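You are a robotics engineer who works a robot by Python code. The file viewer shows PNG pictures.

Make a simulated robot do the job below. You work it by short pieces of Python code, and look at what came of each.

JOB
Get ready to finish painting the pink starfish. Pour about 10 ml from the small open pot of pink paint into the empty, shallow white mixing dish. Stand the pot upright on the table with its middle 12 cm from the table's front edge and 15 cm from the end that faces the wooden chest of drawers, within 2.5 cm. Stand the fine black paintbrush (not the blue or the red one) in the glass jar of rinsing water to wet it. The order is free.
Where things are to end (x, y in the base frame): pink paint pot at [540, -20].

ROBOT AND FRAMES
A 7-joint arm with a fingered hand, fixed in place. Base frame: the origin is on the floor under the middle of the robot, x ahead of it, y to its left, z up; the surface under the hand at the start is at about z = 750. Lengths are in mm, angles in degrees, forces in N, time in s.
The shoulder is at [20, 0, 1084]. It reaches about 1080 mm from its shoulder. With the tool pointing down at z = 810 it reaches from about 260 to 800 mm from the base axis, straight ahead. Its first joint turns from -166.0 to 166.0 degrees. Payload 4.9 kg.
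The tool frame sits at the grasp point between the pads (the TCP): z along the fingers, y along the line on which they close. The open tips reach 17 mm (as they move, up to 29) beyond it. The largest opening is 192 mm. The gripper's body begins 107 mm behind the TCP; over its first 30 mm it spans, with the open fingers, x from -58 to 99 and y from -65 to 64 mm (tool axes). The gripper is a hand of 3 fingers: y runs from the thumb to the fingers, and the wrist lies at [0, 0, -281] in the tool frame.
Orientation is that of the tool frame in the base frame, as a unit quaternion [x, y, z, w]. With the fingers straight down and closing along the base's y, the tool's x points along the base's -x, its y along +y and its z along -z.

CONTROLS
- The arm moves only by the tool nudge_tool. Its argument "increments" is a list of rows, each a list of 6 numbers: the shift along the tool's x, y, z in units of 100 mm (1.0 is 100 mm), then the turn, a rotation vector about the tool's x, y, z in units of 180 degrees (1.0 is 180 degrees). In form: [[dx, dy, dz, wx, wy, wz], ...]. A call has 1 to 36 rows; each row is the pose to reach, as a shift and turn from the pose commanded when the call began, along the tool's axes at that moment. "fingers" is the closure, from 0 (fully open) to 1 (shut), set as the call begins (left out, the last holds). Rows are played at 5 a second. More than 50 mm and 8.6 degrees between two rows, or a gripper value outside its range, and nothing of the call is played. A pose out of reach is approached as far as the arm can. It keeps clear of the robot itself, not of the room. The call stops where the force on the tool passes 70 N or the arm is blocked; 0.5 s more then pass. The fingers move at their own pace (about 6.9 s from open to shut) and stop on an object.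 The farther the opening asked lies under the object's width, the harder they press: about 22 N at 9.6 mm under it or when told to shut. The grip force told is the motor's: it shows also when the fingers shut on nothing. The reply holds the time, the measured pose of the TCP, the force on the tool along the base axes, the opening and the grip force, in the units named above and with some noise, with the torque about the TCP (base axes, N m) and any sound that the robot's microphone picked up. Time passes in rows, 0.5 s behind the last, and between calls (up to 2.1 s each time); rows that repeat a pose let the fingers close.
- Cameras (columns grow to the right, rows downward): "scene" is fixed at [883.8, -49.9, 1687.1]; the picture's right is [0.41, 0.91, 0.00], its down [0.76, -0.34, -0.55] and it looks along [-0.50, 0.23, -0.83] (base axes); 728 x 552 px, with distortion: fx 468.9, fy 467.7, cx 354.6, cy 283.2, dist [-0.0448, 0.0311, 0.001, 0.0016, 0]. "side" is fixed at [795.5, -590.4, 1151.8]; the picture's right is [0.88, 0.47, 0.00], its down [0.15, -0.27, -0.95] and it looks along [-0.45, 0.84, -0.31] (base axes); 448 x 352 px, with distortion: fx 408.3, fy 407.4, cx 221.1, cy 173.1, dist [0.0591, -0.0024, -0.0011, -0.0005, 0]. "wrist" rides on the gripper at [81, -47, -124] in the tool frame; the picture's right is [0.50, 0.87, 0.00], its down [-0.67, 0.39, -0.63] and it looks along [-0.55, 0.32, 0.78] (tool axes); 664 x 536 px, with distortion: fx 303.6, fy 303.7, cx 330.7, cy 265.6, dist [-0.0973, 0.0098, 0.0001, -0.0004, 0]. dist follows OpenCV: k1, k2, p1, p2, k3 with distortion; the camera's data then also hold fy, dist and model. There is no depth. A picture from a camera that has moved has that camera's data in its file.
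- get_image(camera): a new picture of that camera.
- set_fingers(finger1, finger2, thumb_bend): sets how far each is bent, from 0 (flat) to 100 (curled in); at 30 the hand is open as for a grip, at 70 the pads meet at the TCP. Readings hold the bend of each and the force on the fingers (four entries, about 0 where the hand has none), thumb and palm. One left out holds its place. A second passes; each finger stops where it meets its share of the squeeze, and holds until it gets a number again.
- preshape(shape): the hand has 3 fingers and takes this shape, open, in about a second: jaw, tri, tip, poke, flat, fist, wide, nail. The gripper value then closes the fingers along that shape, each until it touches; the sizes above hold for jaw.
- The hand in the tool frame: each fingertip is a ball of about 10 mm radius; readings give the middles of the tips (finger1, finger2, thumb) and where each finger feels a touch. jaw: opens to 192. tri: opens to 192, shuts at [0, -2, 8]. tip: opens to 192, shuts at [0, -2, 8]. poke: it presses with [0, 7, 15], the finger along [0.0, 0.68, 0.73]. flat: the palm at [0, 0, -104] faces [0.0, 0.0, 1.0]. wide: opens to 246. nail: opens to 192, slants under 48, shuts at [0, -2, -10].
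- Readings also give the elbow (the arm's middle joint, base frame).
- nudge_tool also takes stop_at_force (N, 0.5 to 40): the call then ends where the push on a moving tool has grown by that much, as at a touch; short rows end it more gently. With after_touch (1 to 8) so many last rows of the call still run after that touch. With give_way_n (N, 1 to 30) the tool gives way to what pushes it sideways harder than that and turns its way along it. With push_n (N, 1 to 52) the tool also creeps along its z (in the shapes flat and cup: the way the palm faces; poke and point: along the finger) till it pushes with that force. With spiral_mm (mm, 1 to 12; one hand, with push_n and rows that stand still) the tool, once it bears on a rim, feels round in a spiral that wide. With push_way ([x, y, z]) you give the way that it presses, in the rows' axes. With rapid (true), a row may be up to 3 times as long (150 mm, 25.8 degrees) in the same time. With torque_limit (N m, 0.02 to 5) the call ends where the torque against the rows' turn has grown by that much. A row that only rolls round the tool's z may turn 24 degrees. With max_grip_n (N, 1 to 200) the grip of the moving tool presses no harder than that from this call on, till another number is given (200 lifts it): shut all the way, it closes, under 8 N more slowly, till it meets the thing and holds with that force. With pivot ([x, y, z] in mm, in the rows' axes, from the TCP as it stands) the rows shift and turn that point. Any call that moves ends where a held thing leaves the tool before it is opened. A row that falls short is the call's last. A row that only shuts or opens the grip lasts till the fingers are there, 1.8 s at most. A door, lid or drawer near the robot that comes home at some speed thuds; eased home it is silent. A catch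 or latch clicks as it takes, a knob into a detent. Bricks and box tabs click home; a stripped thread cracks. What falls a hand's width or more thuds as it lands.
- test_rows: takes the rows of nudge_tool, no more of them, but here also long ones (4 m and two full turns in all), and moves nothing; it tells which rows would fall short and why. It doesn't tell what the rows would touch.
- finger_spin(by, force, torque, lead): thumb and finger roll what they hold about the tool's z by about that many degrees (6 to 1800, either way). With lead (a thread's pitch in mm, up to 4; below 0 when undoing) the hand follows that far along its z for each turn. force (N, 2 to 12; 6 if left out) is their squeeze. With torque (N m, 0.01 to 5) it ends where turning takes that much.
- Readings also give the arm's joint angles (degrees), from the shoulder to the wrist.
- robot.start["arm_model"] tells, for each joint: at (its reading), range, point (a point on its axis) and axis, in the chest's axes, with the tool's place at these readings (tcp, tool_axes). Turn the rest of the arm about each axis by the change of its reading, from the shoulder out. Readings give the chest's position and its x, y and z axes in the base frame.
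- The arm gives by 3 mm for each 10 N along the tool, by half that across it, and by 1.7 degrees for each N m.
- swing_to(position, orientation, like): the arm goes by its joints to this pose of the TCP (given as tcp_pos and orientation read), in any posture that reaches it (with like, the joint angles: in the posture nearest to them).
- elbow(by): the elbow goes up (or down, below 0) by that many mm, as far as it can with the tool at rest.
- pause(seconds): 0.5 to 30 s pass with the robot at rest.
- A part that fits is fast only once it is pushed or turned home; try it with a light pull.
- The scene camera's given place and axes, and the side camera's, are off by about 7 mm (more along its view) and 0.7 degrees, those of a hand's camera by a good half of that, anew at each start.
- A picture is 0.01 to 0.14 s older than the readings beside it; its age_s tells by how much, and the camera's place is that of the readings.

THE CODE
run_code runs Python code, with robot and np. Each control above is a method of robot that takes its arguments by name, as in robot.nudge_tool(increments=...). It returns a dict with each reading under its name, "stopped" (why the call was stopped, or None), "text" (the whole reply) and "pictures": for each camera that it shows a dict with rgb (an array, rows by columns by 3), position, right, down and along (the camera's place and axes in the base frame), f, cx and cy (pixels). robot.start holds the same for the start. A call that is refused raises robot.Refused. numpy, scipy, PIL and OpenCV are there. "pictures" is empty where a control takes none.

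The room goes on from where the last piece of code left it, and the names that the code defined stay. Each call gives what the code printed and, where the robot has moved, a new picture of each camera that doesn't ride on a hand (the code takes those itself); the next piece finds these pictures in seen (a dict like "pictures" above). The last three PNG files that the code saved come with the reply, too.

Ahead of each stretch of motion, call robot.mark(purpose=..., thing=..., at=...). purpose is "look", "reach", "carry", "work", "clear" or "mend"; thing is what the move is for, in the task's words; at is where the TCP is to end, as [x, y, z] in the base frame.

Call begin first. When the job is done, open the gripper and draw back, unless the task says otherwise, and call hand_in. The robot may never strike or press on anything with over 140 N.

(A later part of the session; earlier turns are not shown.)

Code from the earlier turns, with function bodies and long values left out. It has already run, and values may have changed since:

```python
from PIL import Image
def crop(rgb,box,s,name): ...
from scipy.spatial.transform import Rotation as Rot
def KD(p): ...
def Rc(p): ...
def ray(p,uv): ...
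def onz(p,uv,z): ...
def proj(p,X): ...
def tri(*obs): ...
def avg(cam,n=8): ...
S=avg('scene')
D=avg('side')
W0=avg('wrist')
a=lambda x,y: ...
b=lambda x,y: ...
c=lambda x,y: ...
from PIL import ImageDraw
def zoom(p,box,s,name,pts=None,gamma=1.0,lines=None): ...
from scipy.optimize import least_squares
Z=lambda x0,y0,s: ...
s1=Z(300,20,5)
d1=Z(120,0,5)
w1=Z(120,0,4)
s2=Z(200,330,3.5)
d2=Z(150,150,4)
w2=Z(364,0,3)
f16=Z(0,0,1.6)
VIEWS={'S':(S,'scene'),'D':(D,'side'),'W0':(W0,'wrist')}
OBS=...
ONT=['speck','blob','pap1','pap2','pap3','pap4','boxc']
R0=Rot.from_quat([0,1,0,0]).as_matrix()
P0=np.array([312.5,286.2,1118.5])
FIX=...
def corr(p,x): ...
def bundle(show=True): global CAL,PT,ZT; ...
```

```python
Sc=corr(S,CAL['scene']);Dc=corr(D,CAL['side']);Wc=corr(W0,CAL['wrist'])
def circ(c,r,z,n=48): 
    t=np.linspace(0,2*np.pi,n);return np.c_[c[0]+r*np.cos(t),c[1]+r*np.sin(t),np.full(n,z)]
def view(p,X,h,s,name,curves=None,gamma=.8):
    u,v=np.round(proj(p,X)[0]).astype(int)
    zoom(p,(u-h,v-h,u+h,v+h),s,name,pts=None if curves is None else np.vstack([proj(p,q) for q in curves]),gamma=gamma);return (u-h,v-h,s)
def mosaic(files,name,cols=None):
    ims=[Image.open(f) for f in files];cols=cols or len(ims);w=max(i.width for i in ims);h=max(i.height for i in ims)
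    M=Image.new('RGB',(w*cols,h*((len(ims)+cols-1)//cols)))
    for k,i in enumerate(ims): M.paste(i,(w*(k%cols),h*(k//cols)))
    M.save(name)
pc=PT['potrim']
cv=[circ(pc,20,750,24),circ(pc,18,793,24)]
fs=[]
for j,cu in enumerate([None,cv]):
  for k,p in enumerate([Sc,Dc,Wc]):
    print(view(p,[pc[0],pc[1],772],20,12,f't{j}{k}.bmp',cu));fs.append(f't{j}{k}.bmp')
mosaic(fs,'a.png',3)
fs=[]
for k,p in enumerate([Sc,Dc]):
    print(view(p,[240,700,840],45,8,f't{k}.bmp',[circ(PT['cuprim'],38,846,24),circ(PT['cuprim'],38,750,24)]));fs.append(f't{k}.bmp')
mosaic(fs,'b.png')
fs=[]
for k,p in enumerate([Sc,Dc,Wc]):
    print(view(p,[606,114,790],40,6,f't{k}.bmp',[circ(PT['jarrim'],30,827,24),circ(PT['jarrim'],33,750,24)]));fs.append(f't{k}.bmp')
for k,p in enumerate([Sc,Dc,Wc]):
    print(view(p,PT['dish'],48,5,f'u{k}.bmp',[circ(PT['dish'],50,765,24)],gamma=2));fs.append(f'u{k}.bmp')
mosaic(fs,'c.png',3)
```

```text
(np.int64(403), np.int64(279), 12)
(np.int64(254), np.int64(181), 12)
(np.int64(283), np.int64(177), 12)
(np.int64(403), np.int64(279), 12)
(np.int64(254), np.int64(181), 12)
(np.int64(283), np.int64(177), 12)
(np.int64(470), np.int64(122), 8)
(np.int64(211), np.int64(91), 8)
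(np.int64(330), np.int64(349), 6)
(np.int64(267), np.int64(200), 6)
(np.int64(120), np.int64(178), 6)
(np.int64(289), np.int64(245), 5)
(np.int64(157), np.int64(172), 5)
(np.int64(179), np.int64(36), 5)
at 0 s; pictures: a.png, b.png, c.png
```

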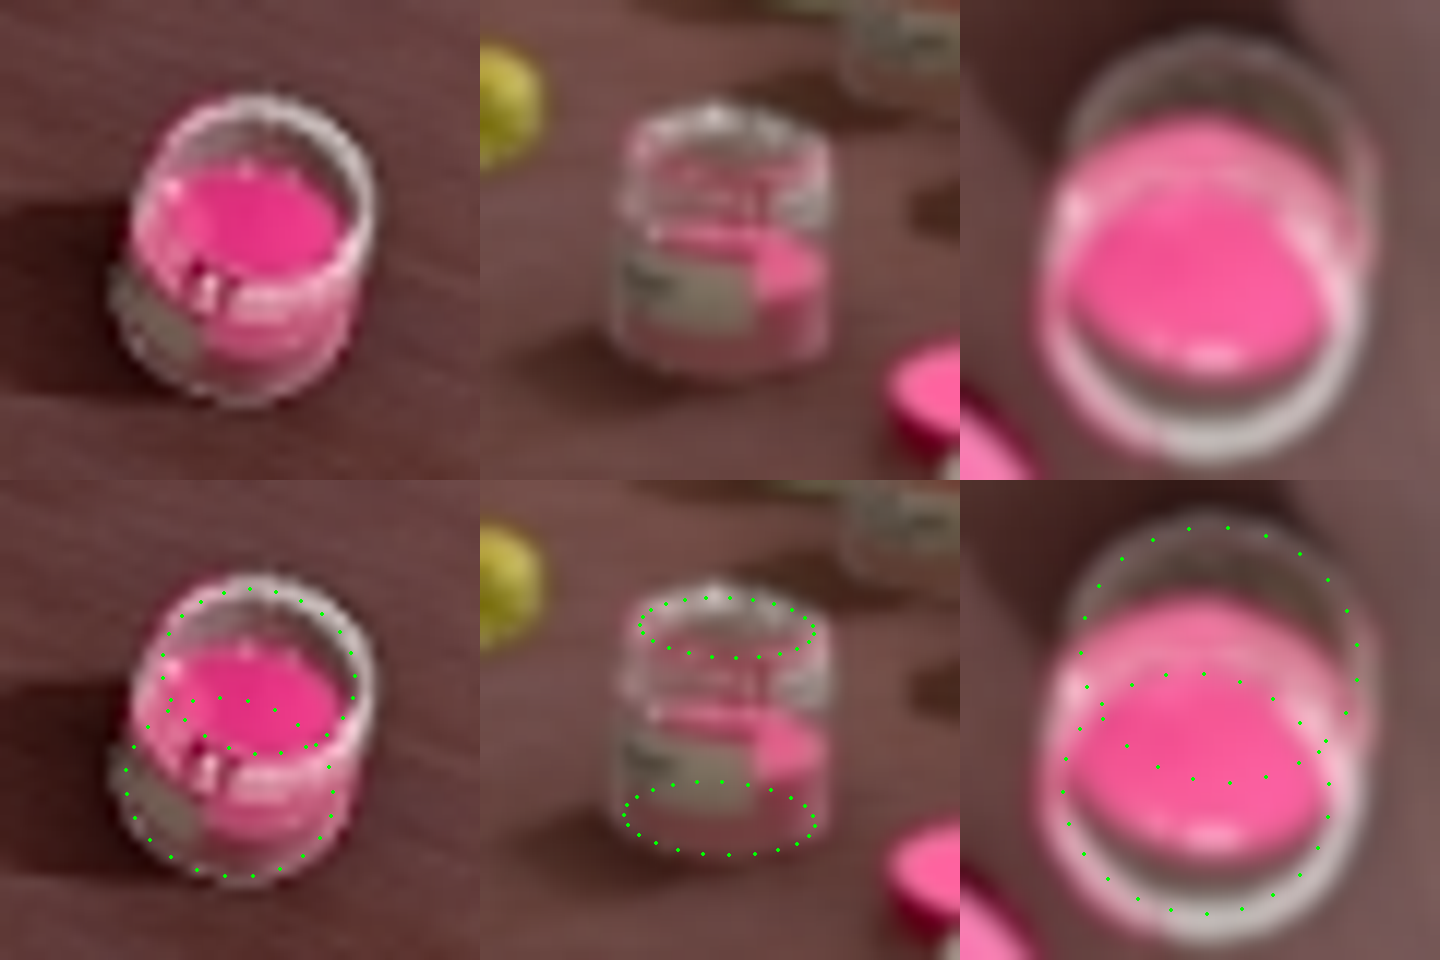

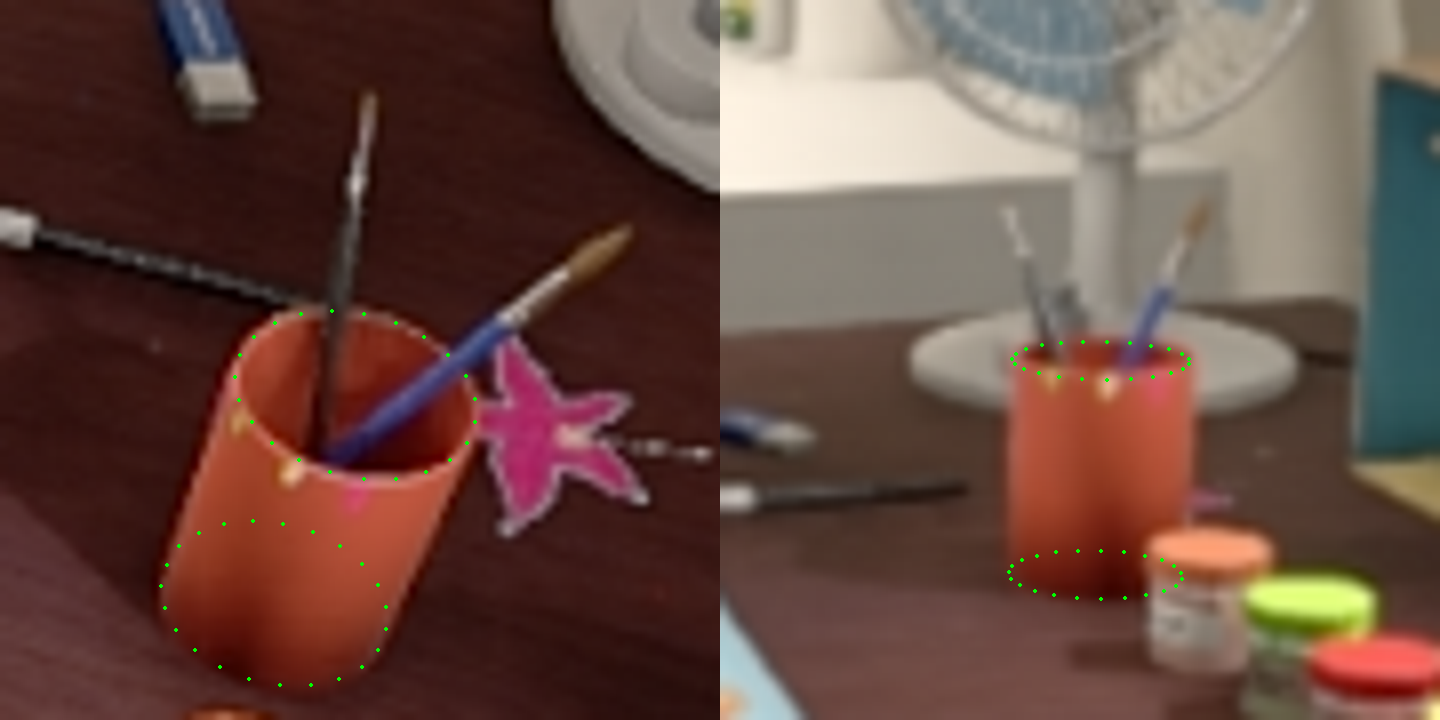

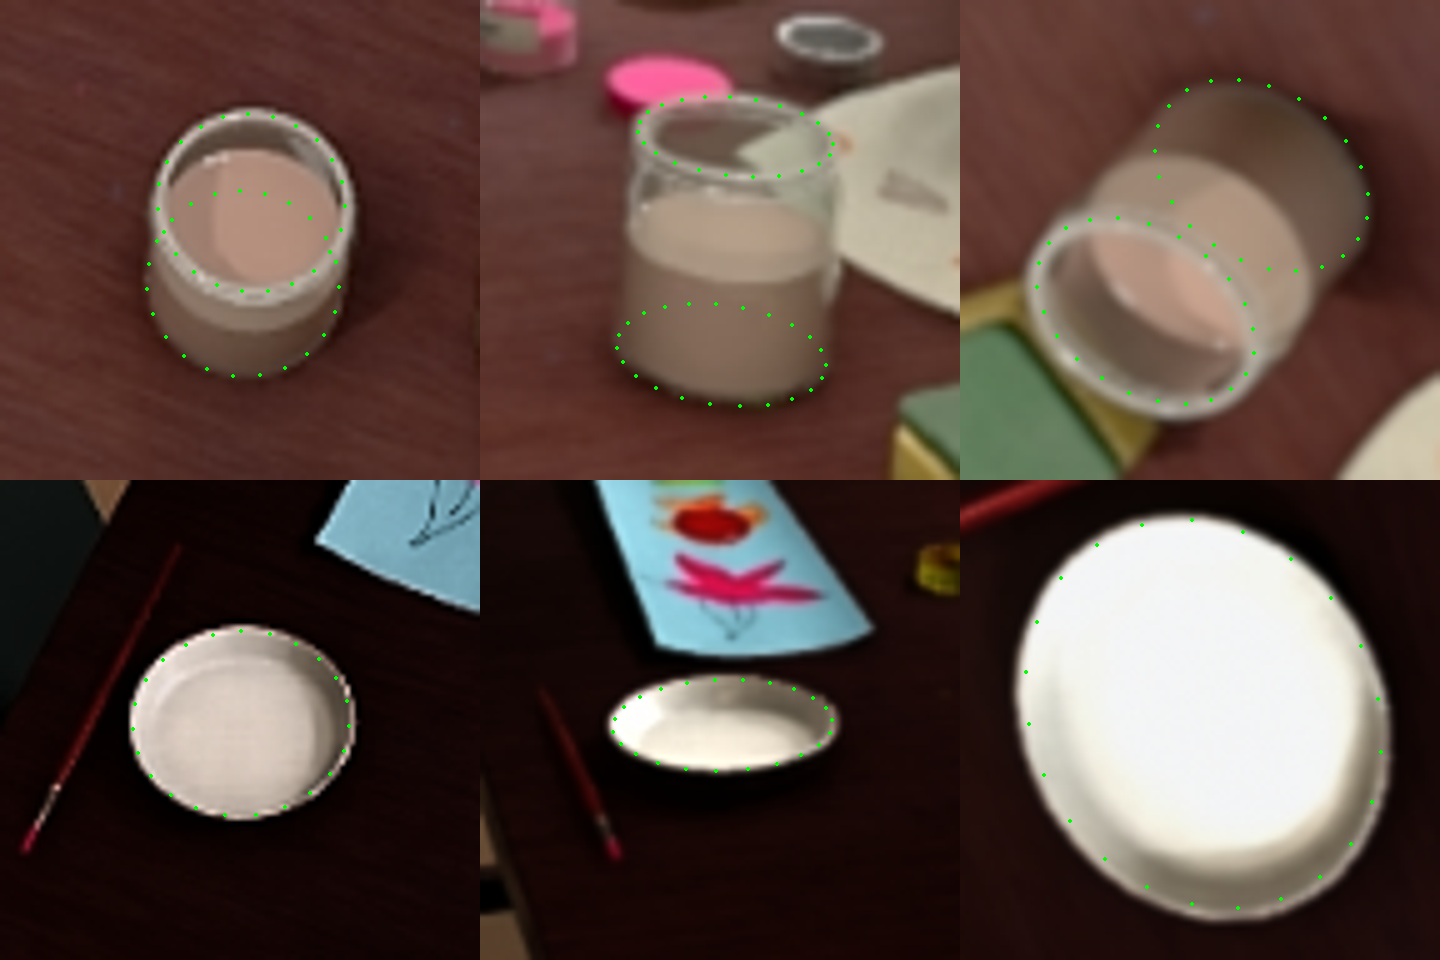

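```python
from scipy.interpolate import CubicSpline
from scipy.spatial.transform import RotationSpline, Slerp
CMD=[np.array([312.5,286.2,1118.5]),Rot.from_quat([0,1,0,0])]
RD=Rot.from_quat([0,1,0,0])
def Rz(a): return Rot.from_euler('z',a,degrees=True)
def Rax(ax,a): ax=np.array(ax,float);return Rot.from_rotvec(ax/np.linalg.norm(ax)*np.radians(a))
def dirv(a): return np.array([np.cos(np.radians(a)),np.sin(np.radians(a)),0])
def torows(poses,base=None):
    p0,r0=base or CMD
    return [np.r_[r0.inv().apply(np.array(p)-p0)/100,(r0.inv()*r).as_rotvec()/np.pi].tolist() for p,r in poses]
def path(wps,v=35,w=6,n=None,base=None):
    p0,r0=base or CMD
    P=np.array([p0]+[q[0] for q in wps],float);R=Rot.concatenate([r0]+[q[1] for q in wps])
    d=[max(np.linalg.norm(P[i+1]-P[i])/v,np.degrees((R[i].inv()*R[i+1]).magnitude())/w,1e-3) for i in range(len(P)-1)]
    t=np.r_[0,np.cumsum(d)]
    from scipy.interpolate import PchipInterpolator
    fp=PchipInterpolator(t,P);fr=Slerp(t,R)
    n=n or int(np.ceil(t[-1]*1.3))+1
    u=np.linspace(0,1,1001);vel=np.clip(np.minimum(u,1-u)/.22,0,1);vel=.5-.5*np.cos(np.pi*vel);s=np.cumsum(vel);s=s/s[-1]
    tt=np.clip(np.interp(np.arange(1,n+1)/n,u,s)*t[-1],0,t[-1])
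    return [(fp(x),fr(x)) for x in tt]
LOG=[]
def play(poses,**kw):
    global last
    r=robot.nudge_tool(increments=torows(poses),**kw);last=r;LOG.append(r)
    if r['stopped']: CMD[0]=np.array(r['tcp_pos']);CMD[1]=Rot.from_quat(r['orientation'])
    else: CMD[0]=np.array(poses[-1][0],float);CMD[1]=poses[-1][1]
    print(r['text']);print('rows',len(poses),'err',np.array(r['tcp_pos'])-poses[-1][0],round(np.degrees((Rot.from_quat(r['orientation']).inv()*poses[-1][1]).magnitude()),2))
    return r
print('pedestal',tri((Sc,s1(128,800)),(Dc,d1(128,735))),onz(Sc,(193,225),905))
for psi in (-60,-80,-100):
    Ry=Rz(psi+30)*RD;ax=np.cross([0,0,1],dirv(psi))
    ps=[([458,317,785],Rz(-30)*RD),([355,175,850],Ry)]+[([355,170,815],Rax(ax,t)*Ry) for t in (30,50,70,85)]
    print(psi,robot.test_rows(increments=torows(ps))['text'])
```

```text
pedestal (array([139.2, 216.3, 898. ]), [1.6, 1.6]) [152.5 -99.6 905. ]
-60 every row is in reach
fingertips at the last pose, as now bent (base frame): [[347.0, 185.0, 919.0], [433.0, 219.0, 762.0], [274.0, 127.0, 761.0]]
-80 every row is in reach
fingertips at the last pose, as now bent (base frame): [[352.0, 187.0, 919.0], [445.0, 190.0, 762.0], [264.0, 158.0, 761.0]]
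-100 every row is in reach
fingertips at the last pose, as now bent (base frame): [[358.0, 187.0, 919.0], [446.0, 158.0, 762.0], [265.0, 190.0, 761.0]]
at 0 s; pictures: scene, side
```

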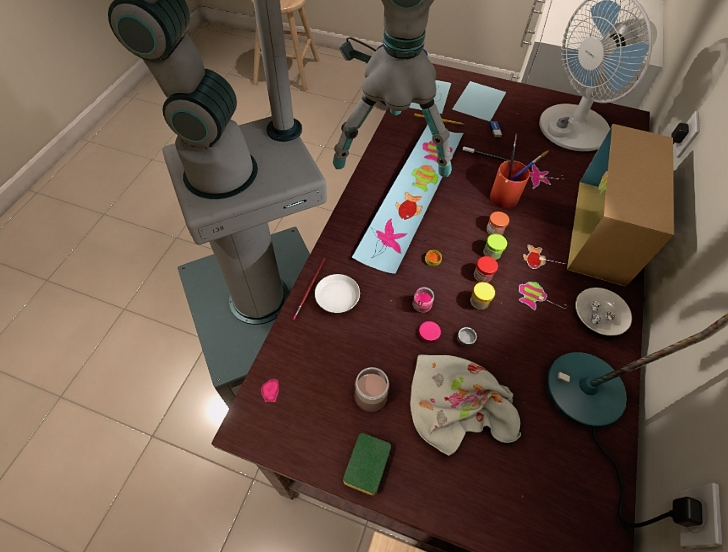

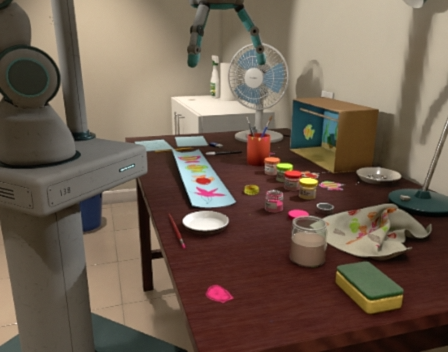

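```python
robot.mark(purpose='reach',thing='small open pot of pink paint',at=[458,317,787])
Rg=Rz(-30)*RD
r=play(path([([440,313,930],Rz(-27)*RD),([458.2,317.3,835],Rg)],n=19),fingers=0.63)
W1=avg('wrist');S1=avg('scene');D1=avg('side')
def C(p,t): return corr(p,CAL[t])
zoom(W1,(0,0,664,536),1.6,'a.png')
print(view(C(W1,'wrist'),[458,317,772],60,8,'b.png',[circ(pc,22,750,24),circ(pc,21,793,24)]))
view(C(D1,'side'),[458,317,860],70,7,'c.png')
```

```text
time: 4.1
tcp_pos: [458.8, 316.8, 835.7]
orientation: [0.256, 0.967, -0.001, 0.001]
force: [-0.3, -0.1, -0.9]
wrist_torque: [0.0, -0.03, -0.01]
finger_gap: 69.5
finger_force: 0.0
shape: jaw
bend: [55.0, 55.0, 56.0]
finger forces: [0.1, 0.1, 0.0, 0.0, 0.0, 0.1]
fingertips: [[38.7, 22.4, 8.4], [-38.9, 23.4, 7.9], [-0.2, -44.9, 8.1]]
joint angles: [-43.1, 16.8, 23.2, 92.2, -0.1, 47.9, -17.1]
elbow: [165.5, 132.0, 1371.2]
joints allow a turn about the tool's z of: [190.0, -150.0]
chest position: [-0.0, 0.2, 1083.6]
chest axes: [[1.0, 0.0, -0.0001], [0.0, 1.0, -0.0001], [0.0001, 0.0001, 1.0]]
rows 19 err [ 0.6 -0.5  0.7] 0.38
(np.int64(268), np.int64(132), 8)
at 4 s; pictures: scene, side, a.png, b.png, c.png
```

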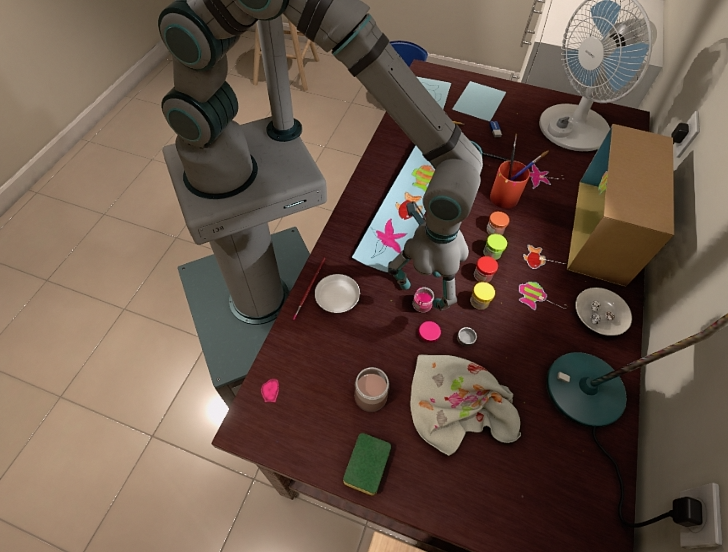

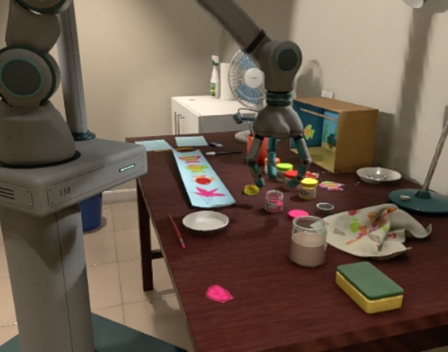

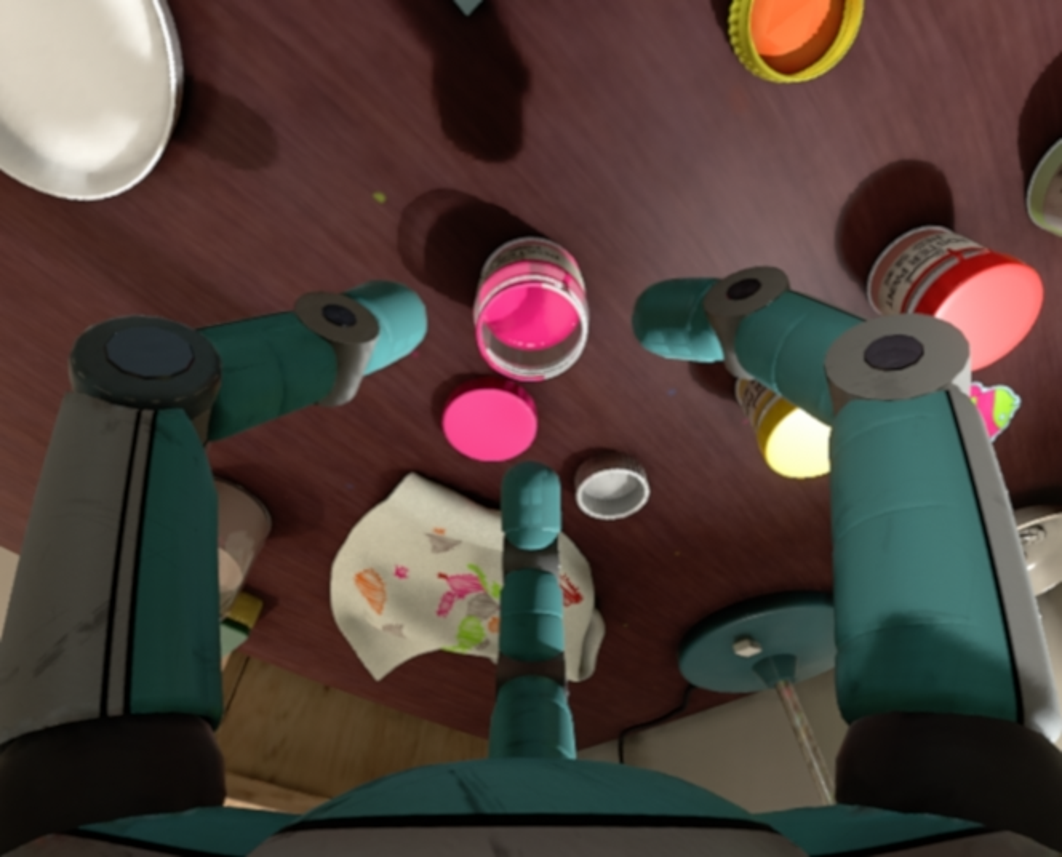

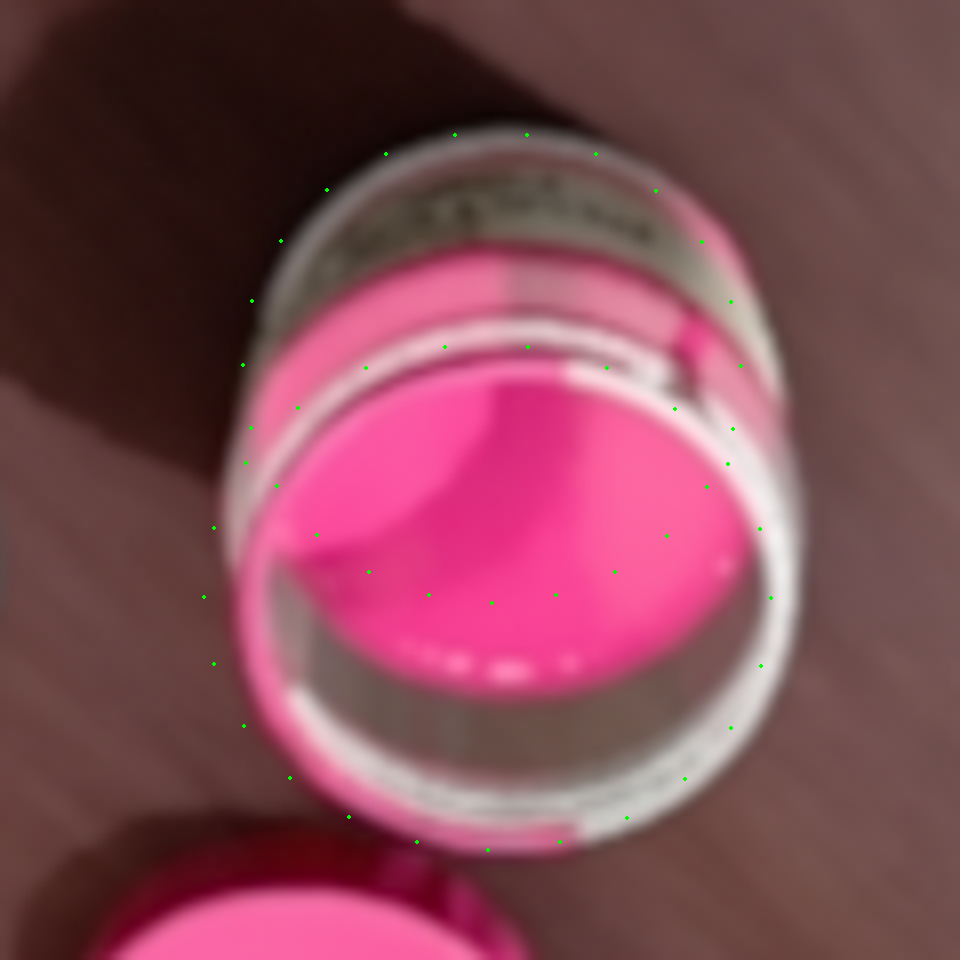

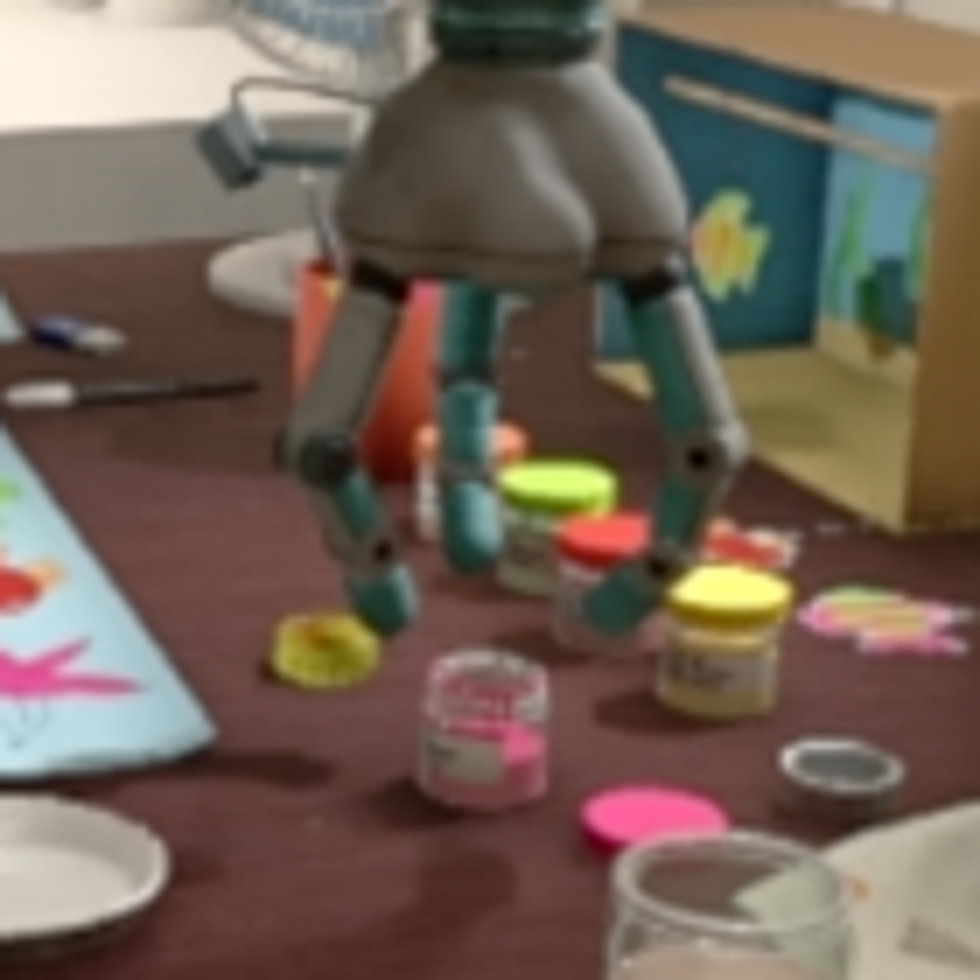

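```python
VIEWS['W1']=(W1,'wrist');wz=Z(268,132,8)
for n,uv in {'speck':f16(379,197),'pinklid':f16(490,425),'tin':f16(613,494),'stripR':f16(468,15),'clothc':f16(412,473),'switch':f16(745,649),'potrim':wz(518,626)}.items(): OBS[n]['W1']=uv
bundle(False)
print({n:PT[n] for n in ['potrim','dish','jarrim','blacktip','cuprim']})
W1c=C(W1,'wrist');Sc=C(S,'scene');Dc=C(D,'side');Wc=C(W0,'wrist')
def fitc(P):
    P=np.array(P)[:,:2];A=np.c_[2*P,np.ones(len(P))];x=np.linalg.lstsq(A,(P**2).sum(1),rcond=None)[0];return x[:2],round(np.sqrt(x[2]+x[0]**2+x[1]**2),2)
rim=[wz(*q) for q in [(238,600),(798,590),(520,856),(290,755),(745,755),(620,832),(400,836),(620,372),(720,435)]]
rin=[wz(*q) for q in [(266,600),(767,590),(520,825),(600,389),(700,450),(530,380)]]
liq=[wz(*q) for q in [(510,252),(400,274),(300,336),(620,272),(510,701),(400,680),(310,610),(620,678),(720,602)]]
bot=[wz(*q) for q in [(510,124),(400,150),(310,220),(620,148),(705,210)]]
for z in (791,793,795): print('rim',z,fitc([onz(W1c,q,z) for q in rim]),fitc([onz(W1c,q,z) for q in rin]))
for z in (766,768,770,772): print('liq',z,fitc([onz(W1c,q,z) for q in liq]))
for z in (750,752): print('bot',z,fitc([onz(W1c,q,z) for q in bot]))
```

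```text
{'scene': [-2.65, 4.06, 0.46, 0.74, -0.42, 0.28], 'side': [6.25, -1.38, 4.64, -0.43, 0.29, 0.01], 'wrist': [-1.3, 1.15, 8.45, -0.07, -0.01, -0.16]} 751.3753488205815 32.02126969675783
S [-0.5  0.2]
S [-0.4 -0.1]
S [ 0.3 -0.1]
D [-0.3  0.3]
D [0.7 0. ]
{'potrim': array([458.8, 318.6, 794.6]), 'dish': array([358.6, 148.6, 766.2]), 'jarrim': array([605.8, 116.8, 827.4]), 'blacktip': array([187.1, 718.3, 903.8]), 'cuprim': array([253. , 684.7, 847.7])}
rim 791 (array([460.7, 318.7]), np.float64(21.03)) (array([460.1, 318.7]), np.float64(18.73))
rim 793 (array([459.6, 318.7]), np.float64(20.77)) (array([459. , 318.7]), np.float64(18.5))
rim 795 (array([458.6, 318.7]), np.float64(20.51)) (array([457.9, 318.7]), np.float64(18.27))
liq 766 (array([461.7, 318.1]), np.float64(20.67))
liq 768 (array([460.8, 318.1]), np.float64(20.45))
liq 770 (array([459.8, 318.1]), np.float64(20.23))
liq 772 (array([458.9, 318.1]), np.float64(20.01))
bot 750 (array([458.6, 318.4]), np.float64(22.12))
bot 752 (array([457.7, 318.4]), np.float64(21.9))
at 4 s; pictures: none, as the robot has not moved
```

```python
r=play(path([([458.4,318.6,780.5],Rg)],n=6))
r=play([tuple(CMD)],fingers=0.9,max_grip_n=12)
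W2=avg('wrist')
zoom(W2,(180,130,480,400),3.5,'a.png')
```

```text
time: 5.6
tcp_pos: [458.1, 319.0, 779.8]
orientation: [0.256, 0.967, -0.001, 0.001]
force: [-0.7, 0.4, -0.2]
wrist_torque: [-0.01, -0.01, 0.02]
finger_gap: 69.5
finger_force: 0.1
shape: jaw
bend: [55.0, 55.0, 56.0]
finger forces: [0.0, 0.1, 0.0, 0.0, 0.1, 0.1]
fingertips: [[38.7, 22.4, 8.4], [-38.9, 23.4, 7.9], [-0.2, -44.9, 8.1]]
joint angles: [-43.3, 21.5, 25.6, 90.7, -0.1, 42.4, -16.9]
elbow: [184.4, 153.4, 1347.1]
joints allow a turn about the tool's z of: [190.0, -150.0]
chest position: [-0.0, 0.2, 1083.6]
chest axes: [[1.0, 0.0, -0.0001], [0.0, 1.0, -0.0001], [0.0001, 0.0001, 1.0]]
rows 6 err [-0.3  0.4 -0.7] 0.38
time: 7.1
tcp_pos: [458.1, 318.9, 780.0]
orientation: [0.256, 0.967, -0.001, 0.001]
force: [0.5, 0.6, 0.4]
mean force: [0.23, -0.35, 0.39]
wrist_torque: [0.01, -0.03, -0.01]
finger_gap: 37.9
finger_force: 12.2
shape: jaw
bend: [63.0, 62.0, 62.0]
finger forces: [9.9, 11.0, 0.1, 0.1, 9.9, 0.0]
fingertips: [[23.1, 13.9, 6.4], [-24.8, 13.4, 7.8], [0.3, -26.0, 6.3]]
touch: [[17.1, 12.4, 7.3], [-17.8, 10.9, 7.7], [0.1, -19.2, 6.3]]
joint angles: [-43.3, 21.4, 25.6, 90.7, -0.1, 42.3, -16.9]
elbow: [185.0, 155.6, 1344.3]
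joints allow a turn about the tool's z of: [190.0, -150.0]
chest position: [-0.0, 0.2, 1083.6]
chest axes: [[1.0, 0.0, -0.0001], [0.0, 1.0, -0.0001], [0.0001, 0.0001, 1.0]]
rows 1 err [-0.3  0.3 -0.5] 0.38
at 7 s; pictures: scene, side, a.png
```

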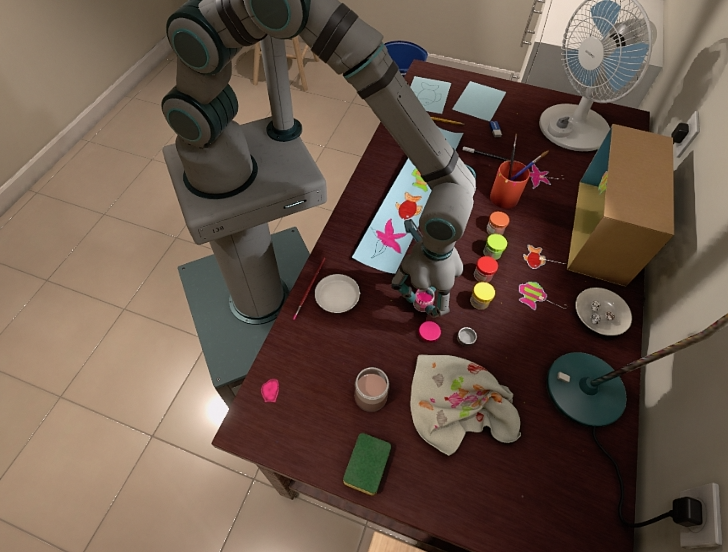

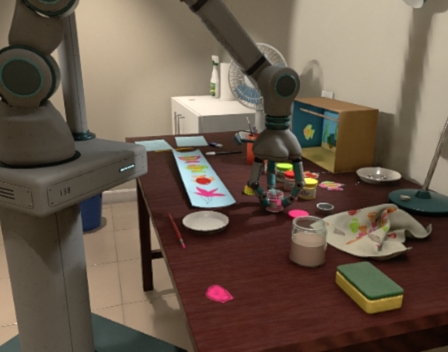

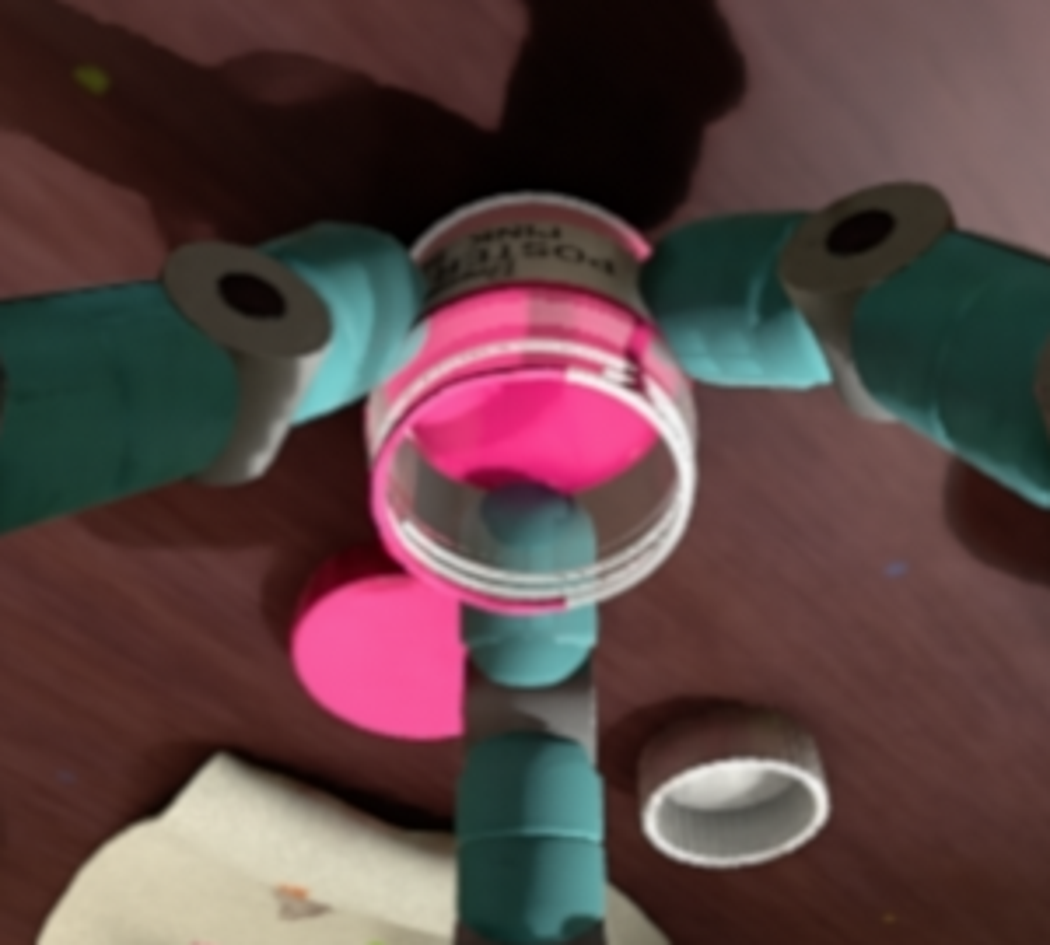

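```python
VIEWS['W2']=(W2,'wrist');w3=Z(180,130,3.5)
OBS['speck']['W2']=w3(91,79);OBS['tin']['W2']=w3(735,812);OBS['clothc']['W2']=w3(219,752)
OBS['bspeck']={'W1':f16(672,391),'W2':w3(894,569)};ONT.append('bspeck')
bundle(False)
W1c=C(W1,'wrist');W2c=C(W2,'wrist');Sc=C(S,'scene');Dc=C(D,'side')
print({n:PT[n] for n in ['potrim','dish','jarrim','blacktip','cuprim']})
rim2=[w3(*q) for q in [(371,490),(695,485),(533,613),(533,366),(420,577),(648,575),(620,386),(440,390)]]
liq2=[w3(*q) for q in [(530,283),(470,292),(590,292),(630,309),(430,314),(450,467),(610,475),(650,446),(416,437)]]
bot2=[w3(*q) for q in [(530,191),(470,204),(590,203),(630,228),(430,232)]]
for z in (792,794,796): print('rim',z,fitc([onz(W2c,q,z) for q in rim2]),fitc([onz(W1c,q,z) for q in rim]))
for z in (770,772,774): print('liq',z,fitc([onz(W2c,q,z) for q in liq2]),fitc([onz(W1c,q,z) for q in liq]))
for z in (750,752): print('bot',z,fitc([onz(W2c,q,z) for q in bot2]),fitc([onz(W1c,q,z) for q in bot]))
# volume model
def vol(th,R=20.2,rm=18.6,H=41.5,head=0,neck=9):
    g=np.linspace(-R,R,161);zz=np.linspace(0,H,167);X,Y,ZZ=np.meshgrid(g,g,(zz[1:]+zz[:-1])/2,indexing='ij',sparse=True)
    rr=np.interp(ZZ,[0,H-neck-2,H-neck,H],[R,R,rm,rm]);t=np.radians(th)
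    m=(X**2+Y**2<rr**2)&((ZZ-H)*np.cos(t)-(X-rm)*np.sin(t)<head)
    return m.sum()*(g[1]-g[0])**2*(zz[1]-zz[0])/1000
for th in range(40,80,4): print(th,[round(vol(th,head=h),1) for h in (0,1,2)])
# finger joints in tool frame (thumb side caps at x=+11 / +13)
def intool(p,P,R):
    q=dict(p);q['position']=R.inv().apply(p['position']-P)
    for k in('right','down','along'):q[k]=R.inv().apply(p[k])
    return q
WT=intool(W2c,np.array([458.1,318.9,780.0]),Rot.from_quat([0.256,0.967,-0.001,0.001]))
print(WT['position'],WT['along'])
def onx(p,uv,x):
    o,v=ray(p,uv);return o+v*(x-o[0])/v[0]
print('DIP',onx(WT,w3(251,294),11),onx(WT,f16(338,315),11),'PIP',onx(WT,f16(150,351),14), 'open',onx(WT,f16(130,227),11),onx(WT,f16(72,349),14))
```

```text
{'scene': [-1.23, 3.43, -0.88, 0.81, -0.34, 0.33], 'side': [7.72, -1.51, 3.67, -0.41, 0.35, 0.04], 'wrist': [-0.54, 2.12, 8.69, -0.14, 0.09, -0.01]} 751.5731309086668 43.56019556454399
S [-0.5  0.1]
S [-0.5 -0.1]
S [ 0.4 -0.2]
D [-0.5  0.3]
D [0.5 0. ]
{'potrim': array([459.7, 318.9, 794.5]), 'dish': array([359.5, 148.1, 766.2]), 'jarrim': array([606.9, 116.6, 827.7]), 'blacktip': array([187.3, 717.5, 903.8]), 'cuprim': array([253.3, 684. , 847.6])}
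rim 792 (array([462.9, 319.2]), np.float64(21.14)) (array([461.1, 319. ]), np.float64(20.94))
rim 794 (array([461.2, 319.2]), np.float64(20.74)) (array([460., 319.]), np.float64(20.68))
rim 796 (array([459.5, 319.2]), np.float64(20.34)) (array([458.9, 319. ]), np.float64(20.42))
liq 770 (array([461.3, 319.5]), np.float64(19.31)) (array([460.7, 318.4]), np.float64(20.25))
liq 772 (array([459.9, 319.4]), np.float64(19.0)) (array([459.7, 318.4]), np.float64(20.03))
liq 774 (array([458.5, 319.4]), np.float64(18.7)) (array([458.8, 318.3]), np.float64(19.81))
bot 750 (array([459.8, 319. ]), np.float64(21.54)) (array([459.4, 318.7]), np.float64(22.16))
bot 752 (array([458.6, 319. ]), np.float64(21.25)) (array([458.5, 318.6]), np.float64(21.94))
40 [np.float64(32.6), np.float64(34.2), np.float64(35.7)]
44 [np.float64(29.6), np.float64(31.3), np.float64(32.9)]
48 [np.float64(26.2), np.float64(28.0), np.float64(29.8)]
52 [np.float64(22.6), np.float64(24.4), np.float64(26.2)]
56 [np.float64(19.2), np.float64(20.9), np.float64(22.7)]
60 [np.float64(16.0), np.float64(17.7), np.float64(19.4)]
64 [np.float64(13.1), np.float64(14.7), np.float64(16.3)]
68 [np.float64(10.5), np.float64(11.9), np.float64(13.4)]
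72 [np.float64(8.1), np.float64(9.4), np.float64(10.8)]
76 [np.float64(5.9), np.float64(7.1), np.float64(8.4)]
[  74.2  -42.9 -118.5] [-0.5  0.3  0.8]
DIP [ 11.  -40.9 -18.8] [ 11.  -56.4 -19.7] PIP [ 14.  -76.5 -56.3] open [  11.  -101.4  -22.1] [ 14.  -84.6 -62.2]
at 7 s; pictures: none, as the robot has not moved
```

```python
psi=-75;Ry=Rz(psi+30)*RD;axp=np.cross([0,0,1],dirv(psi));LIP=np.array([-18.8,-10.3,-15.5])
dish=np.array([359.,148.,0])
def pourpose(t):
    R=Rax(axp,t)*Ry;L=dish-4*dirv(psi)+[0,0,776+45*np.cos(np.radians(t))]
    return (L-R.apply(LIP),R)
pp=pourpose(42);print(pp[0],pourpose(65)[0])
robot.mark(purpose='carry',thing='small open pot of pink paint',at=pp[0].tolist())
r=play(path([([456,315,812],Rz(-31)*RD),([410,240,832],Rax(axp,8)*Rz(-40)*RD),(pourpose(28)[0]+[6,10,10],pourpose(28)[1]),pp],v=20,w=4,n=22))
W3=avg('wrist');S3=avg('scene');D3=avg('side')
zoom(W3,(0,0,664,536),1.8,'a.png')
view(C(S3,'scene'),[359,148,790],60,6,'t0.bmp');view(C(D3,'side'),[359,148,790],60,6,'t1.bmp');mosaic(['t0.bmp','t1.bmp'],'b.png')
```

```text
[350.7 177.1 812.3] [351.5 174.1 807.9]
time: 11.6
tcp_pos: [351.8, 176.7, 812.1]
orientation: [0.356, 0.864, 0.281, -0.217]
force: [-0.6, 0.3, -1.3]
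wrist_torque: [-0.01, 0.0, 0.02]
finger_gap: 37.9
finger_force: 11.9
shape: jaw
bend: [63.0, 62.0, 62.0]
finger forces: [10.3, 11.6, 0.0, 0.1, 10.6, 0.0]
fingertips: [[25.2, 12.7, 6.8], [-24.8, 13.4, 7.8], [0.3, -26.0, 6.3]]
touch: [[17.3, 11.7, 7.1], [-18.2, 10.8, 7.3], [0.8, -19.5, 7.2]]
joint angles: [-5.8, 2.9, 36.3, 106.8, 52.4, 55.9, -78.4]
elbow: [173.2, 14.9, 1382.1]
joints allow a turn about the tool's z of: [250.0, -100.0]
chest position: [-0.0, 0.1, 1083.6]
chest axes: [[1.0, 0.0, -0.0001], [0.0, 1.0, 0.0], [0.0001, 0.0, 1.0]]
rows 22 err [ 1.1 -0.4 -0.2] 0.46
at 13 s; pictures: scene, side, a.png, b.png
```

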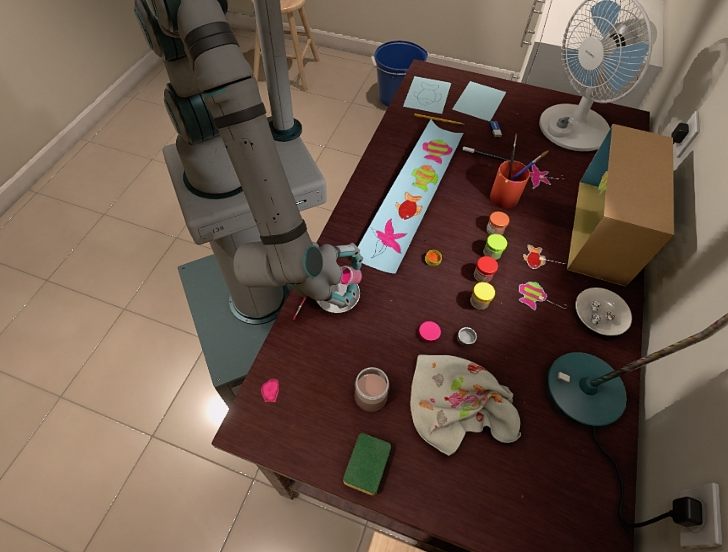

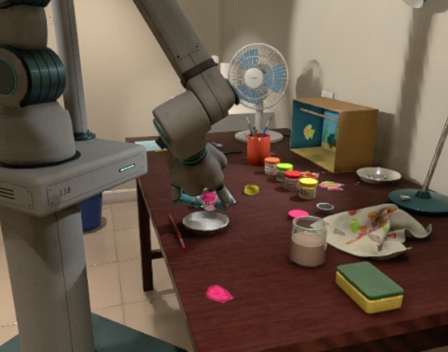

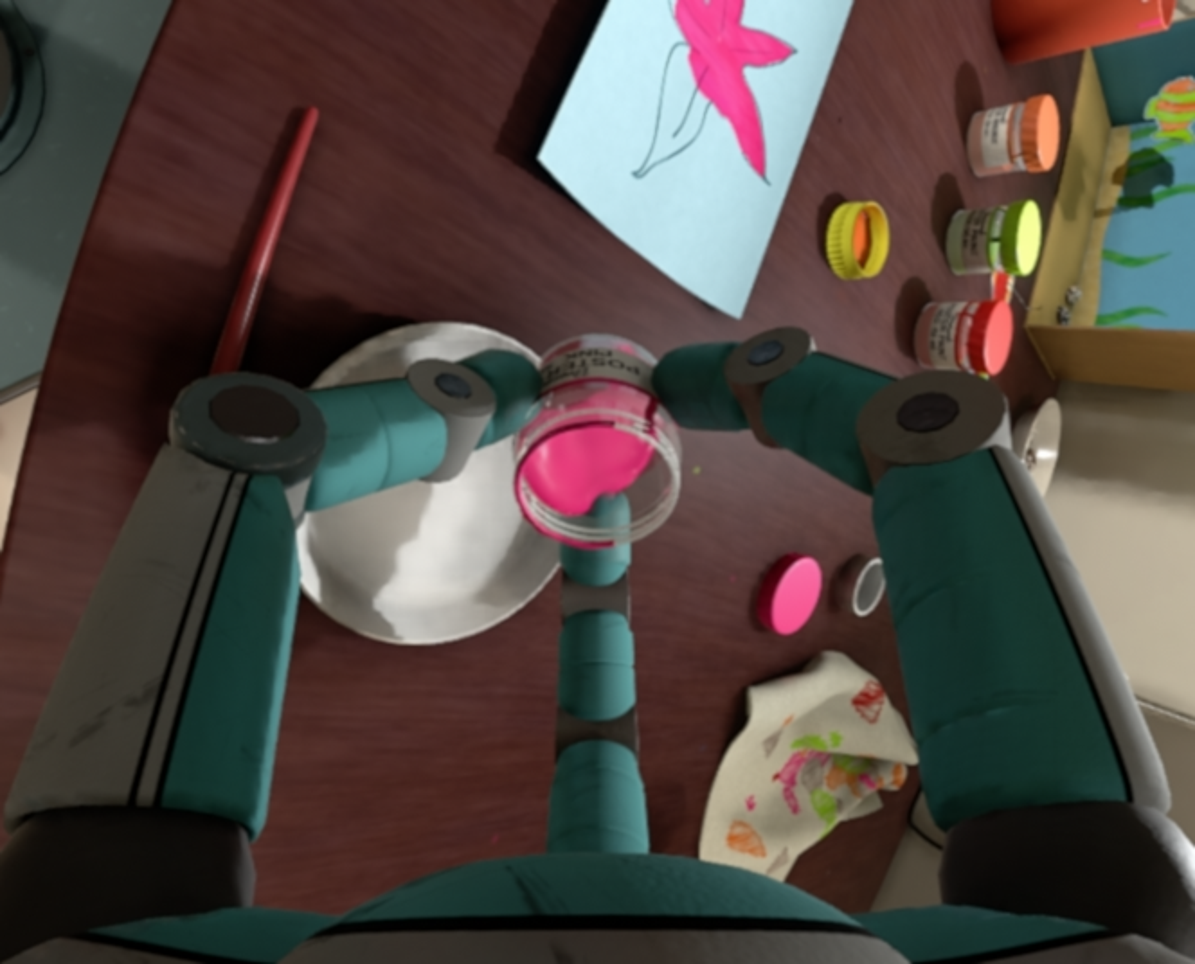

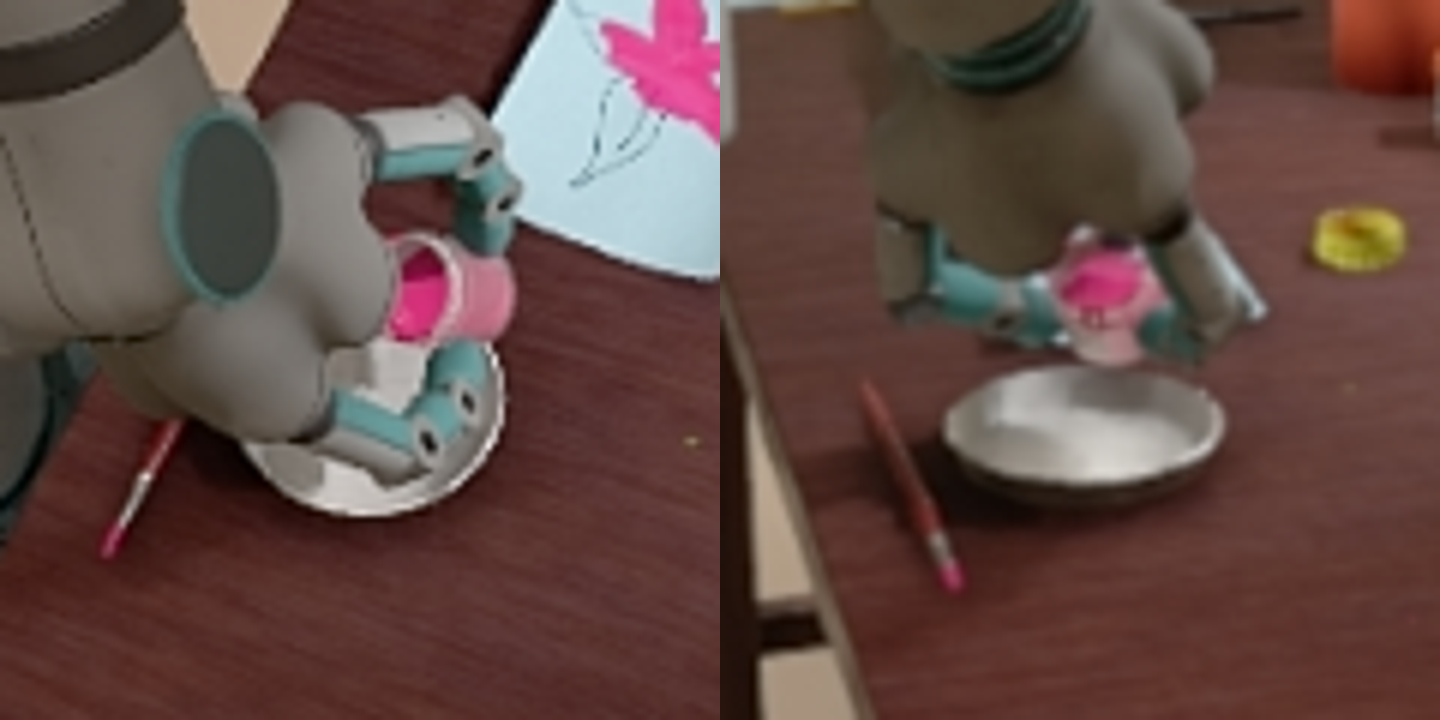

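```python
Pg=np.array([458.1,318.9,780.0]);Rgm=Rot.from_quat([0.256,0.967,-0.001,0.001])
potT=Rgm.inv().apply(np.array([459.7,319.2,772.2])-Pg);print(potT)
def surf(Rt,zc,R=19.3,zb=27.0,n=40):
    up=Rt.inv().apply([0,0,1]);t=np.linspace(0,2*np.pi,n);x=R*np.cos(t);y=R*np.sin(t)
    z=zc-(up[0]*x+up[1]*y)/up[2];P=np.c_[x,y,z]
    h=up[:2]/np.linalg.norm(up[:2]);sl=np.linalg.norm(up[:2])/-up[2]
    for q in P:
        if q[2]>zb: q[:2]-=h*(q[2]-zb)/sl;q[2]=zb
    return P+[potT[0],potT[1],0]
def potview(W,Rt,zc,name):
    q=dict(WT);q['rgb']=W['rgb']
    view(q,[0,0,3],70,5,'t0.bmp');view(q,[0,0,3],70,5,'t1.bmp',[surf(Rt,zc),circ(potT,20.4,-15.8,24)]);mosaic(['t0.bmp','t1.bmp'],name)
potview(W3,Rot.from_quat(last['orientation']),potT[2],'a.png')
potview(W2,Rax([1,0,0],.1)*Rgm,potT[2],'b.png')
for R_,rm,H in [(19.3,19.3,43),(19.5,18.5,43),(20,18.5,42),(19,19,41)]:
    V0=np.pi*R_**2*(H-23.6)/1000;ths=np.arange(44,76,2);vs=np.array([vol(t,R_,rm,H) for t in ths])
    print(R_,rm,H,round(V0,1),np.interp(-np.array([V0,V0-8,V0-10,V0-12]),-vs,ths))
```

```text
[-1.2  1.1  7.8]
19.3 19.3 43 22.7 [50.8 60.2 62.9 65.8]
19.5 18.5 43 23.2 [51.7 61.3 64.  66.9]
20 18.5 42 23.1 [51.7 61.5 64.2 67.2]
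19 19 41 19.7 [51.4 62.2 65.3 68.8]
at 13 s; pictures: a.png, b.png
```

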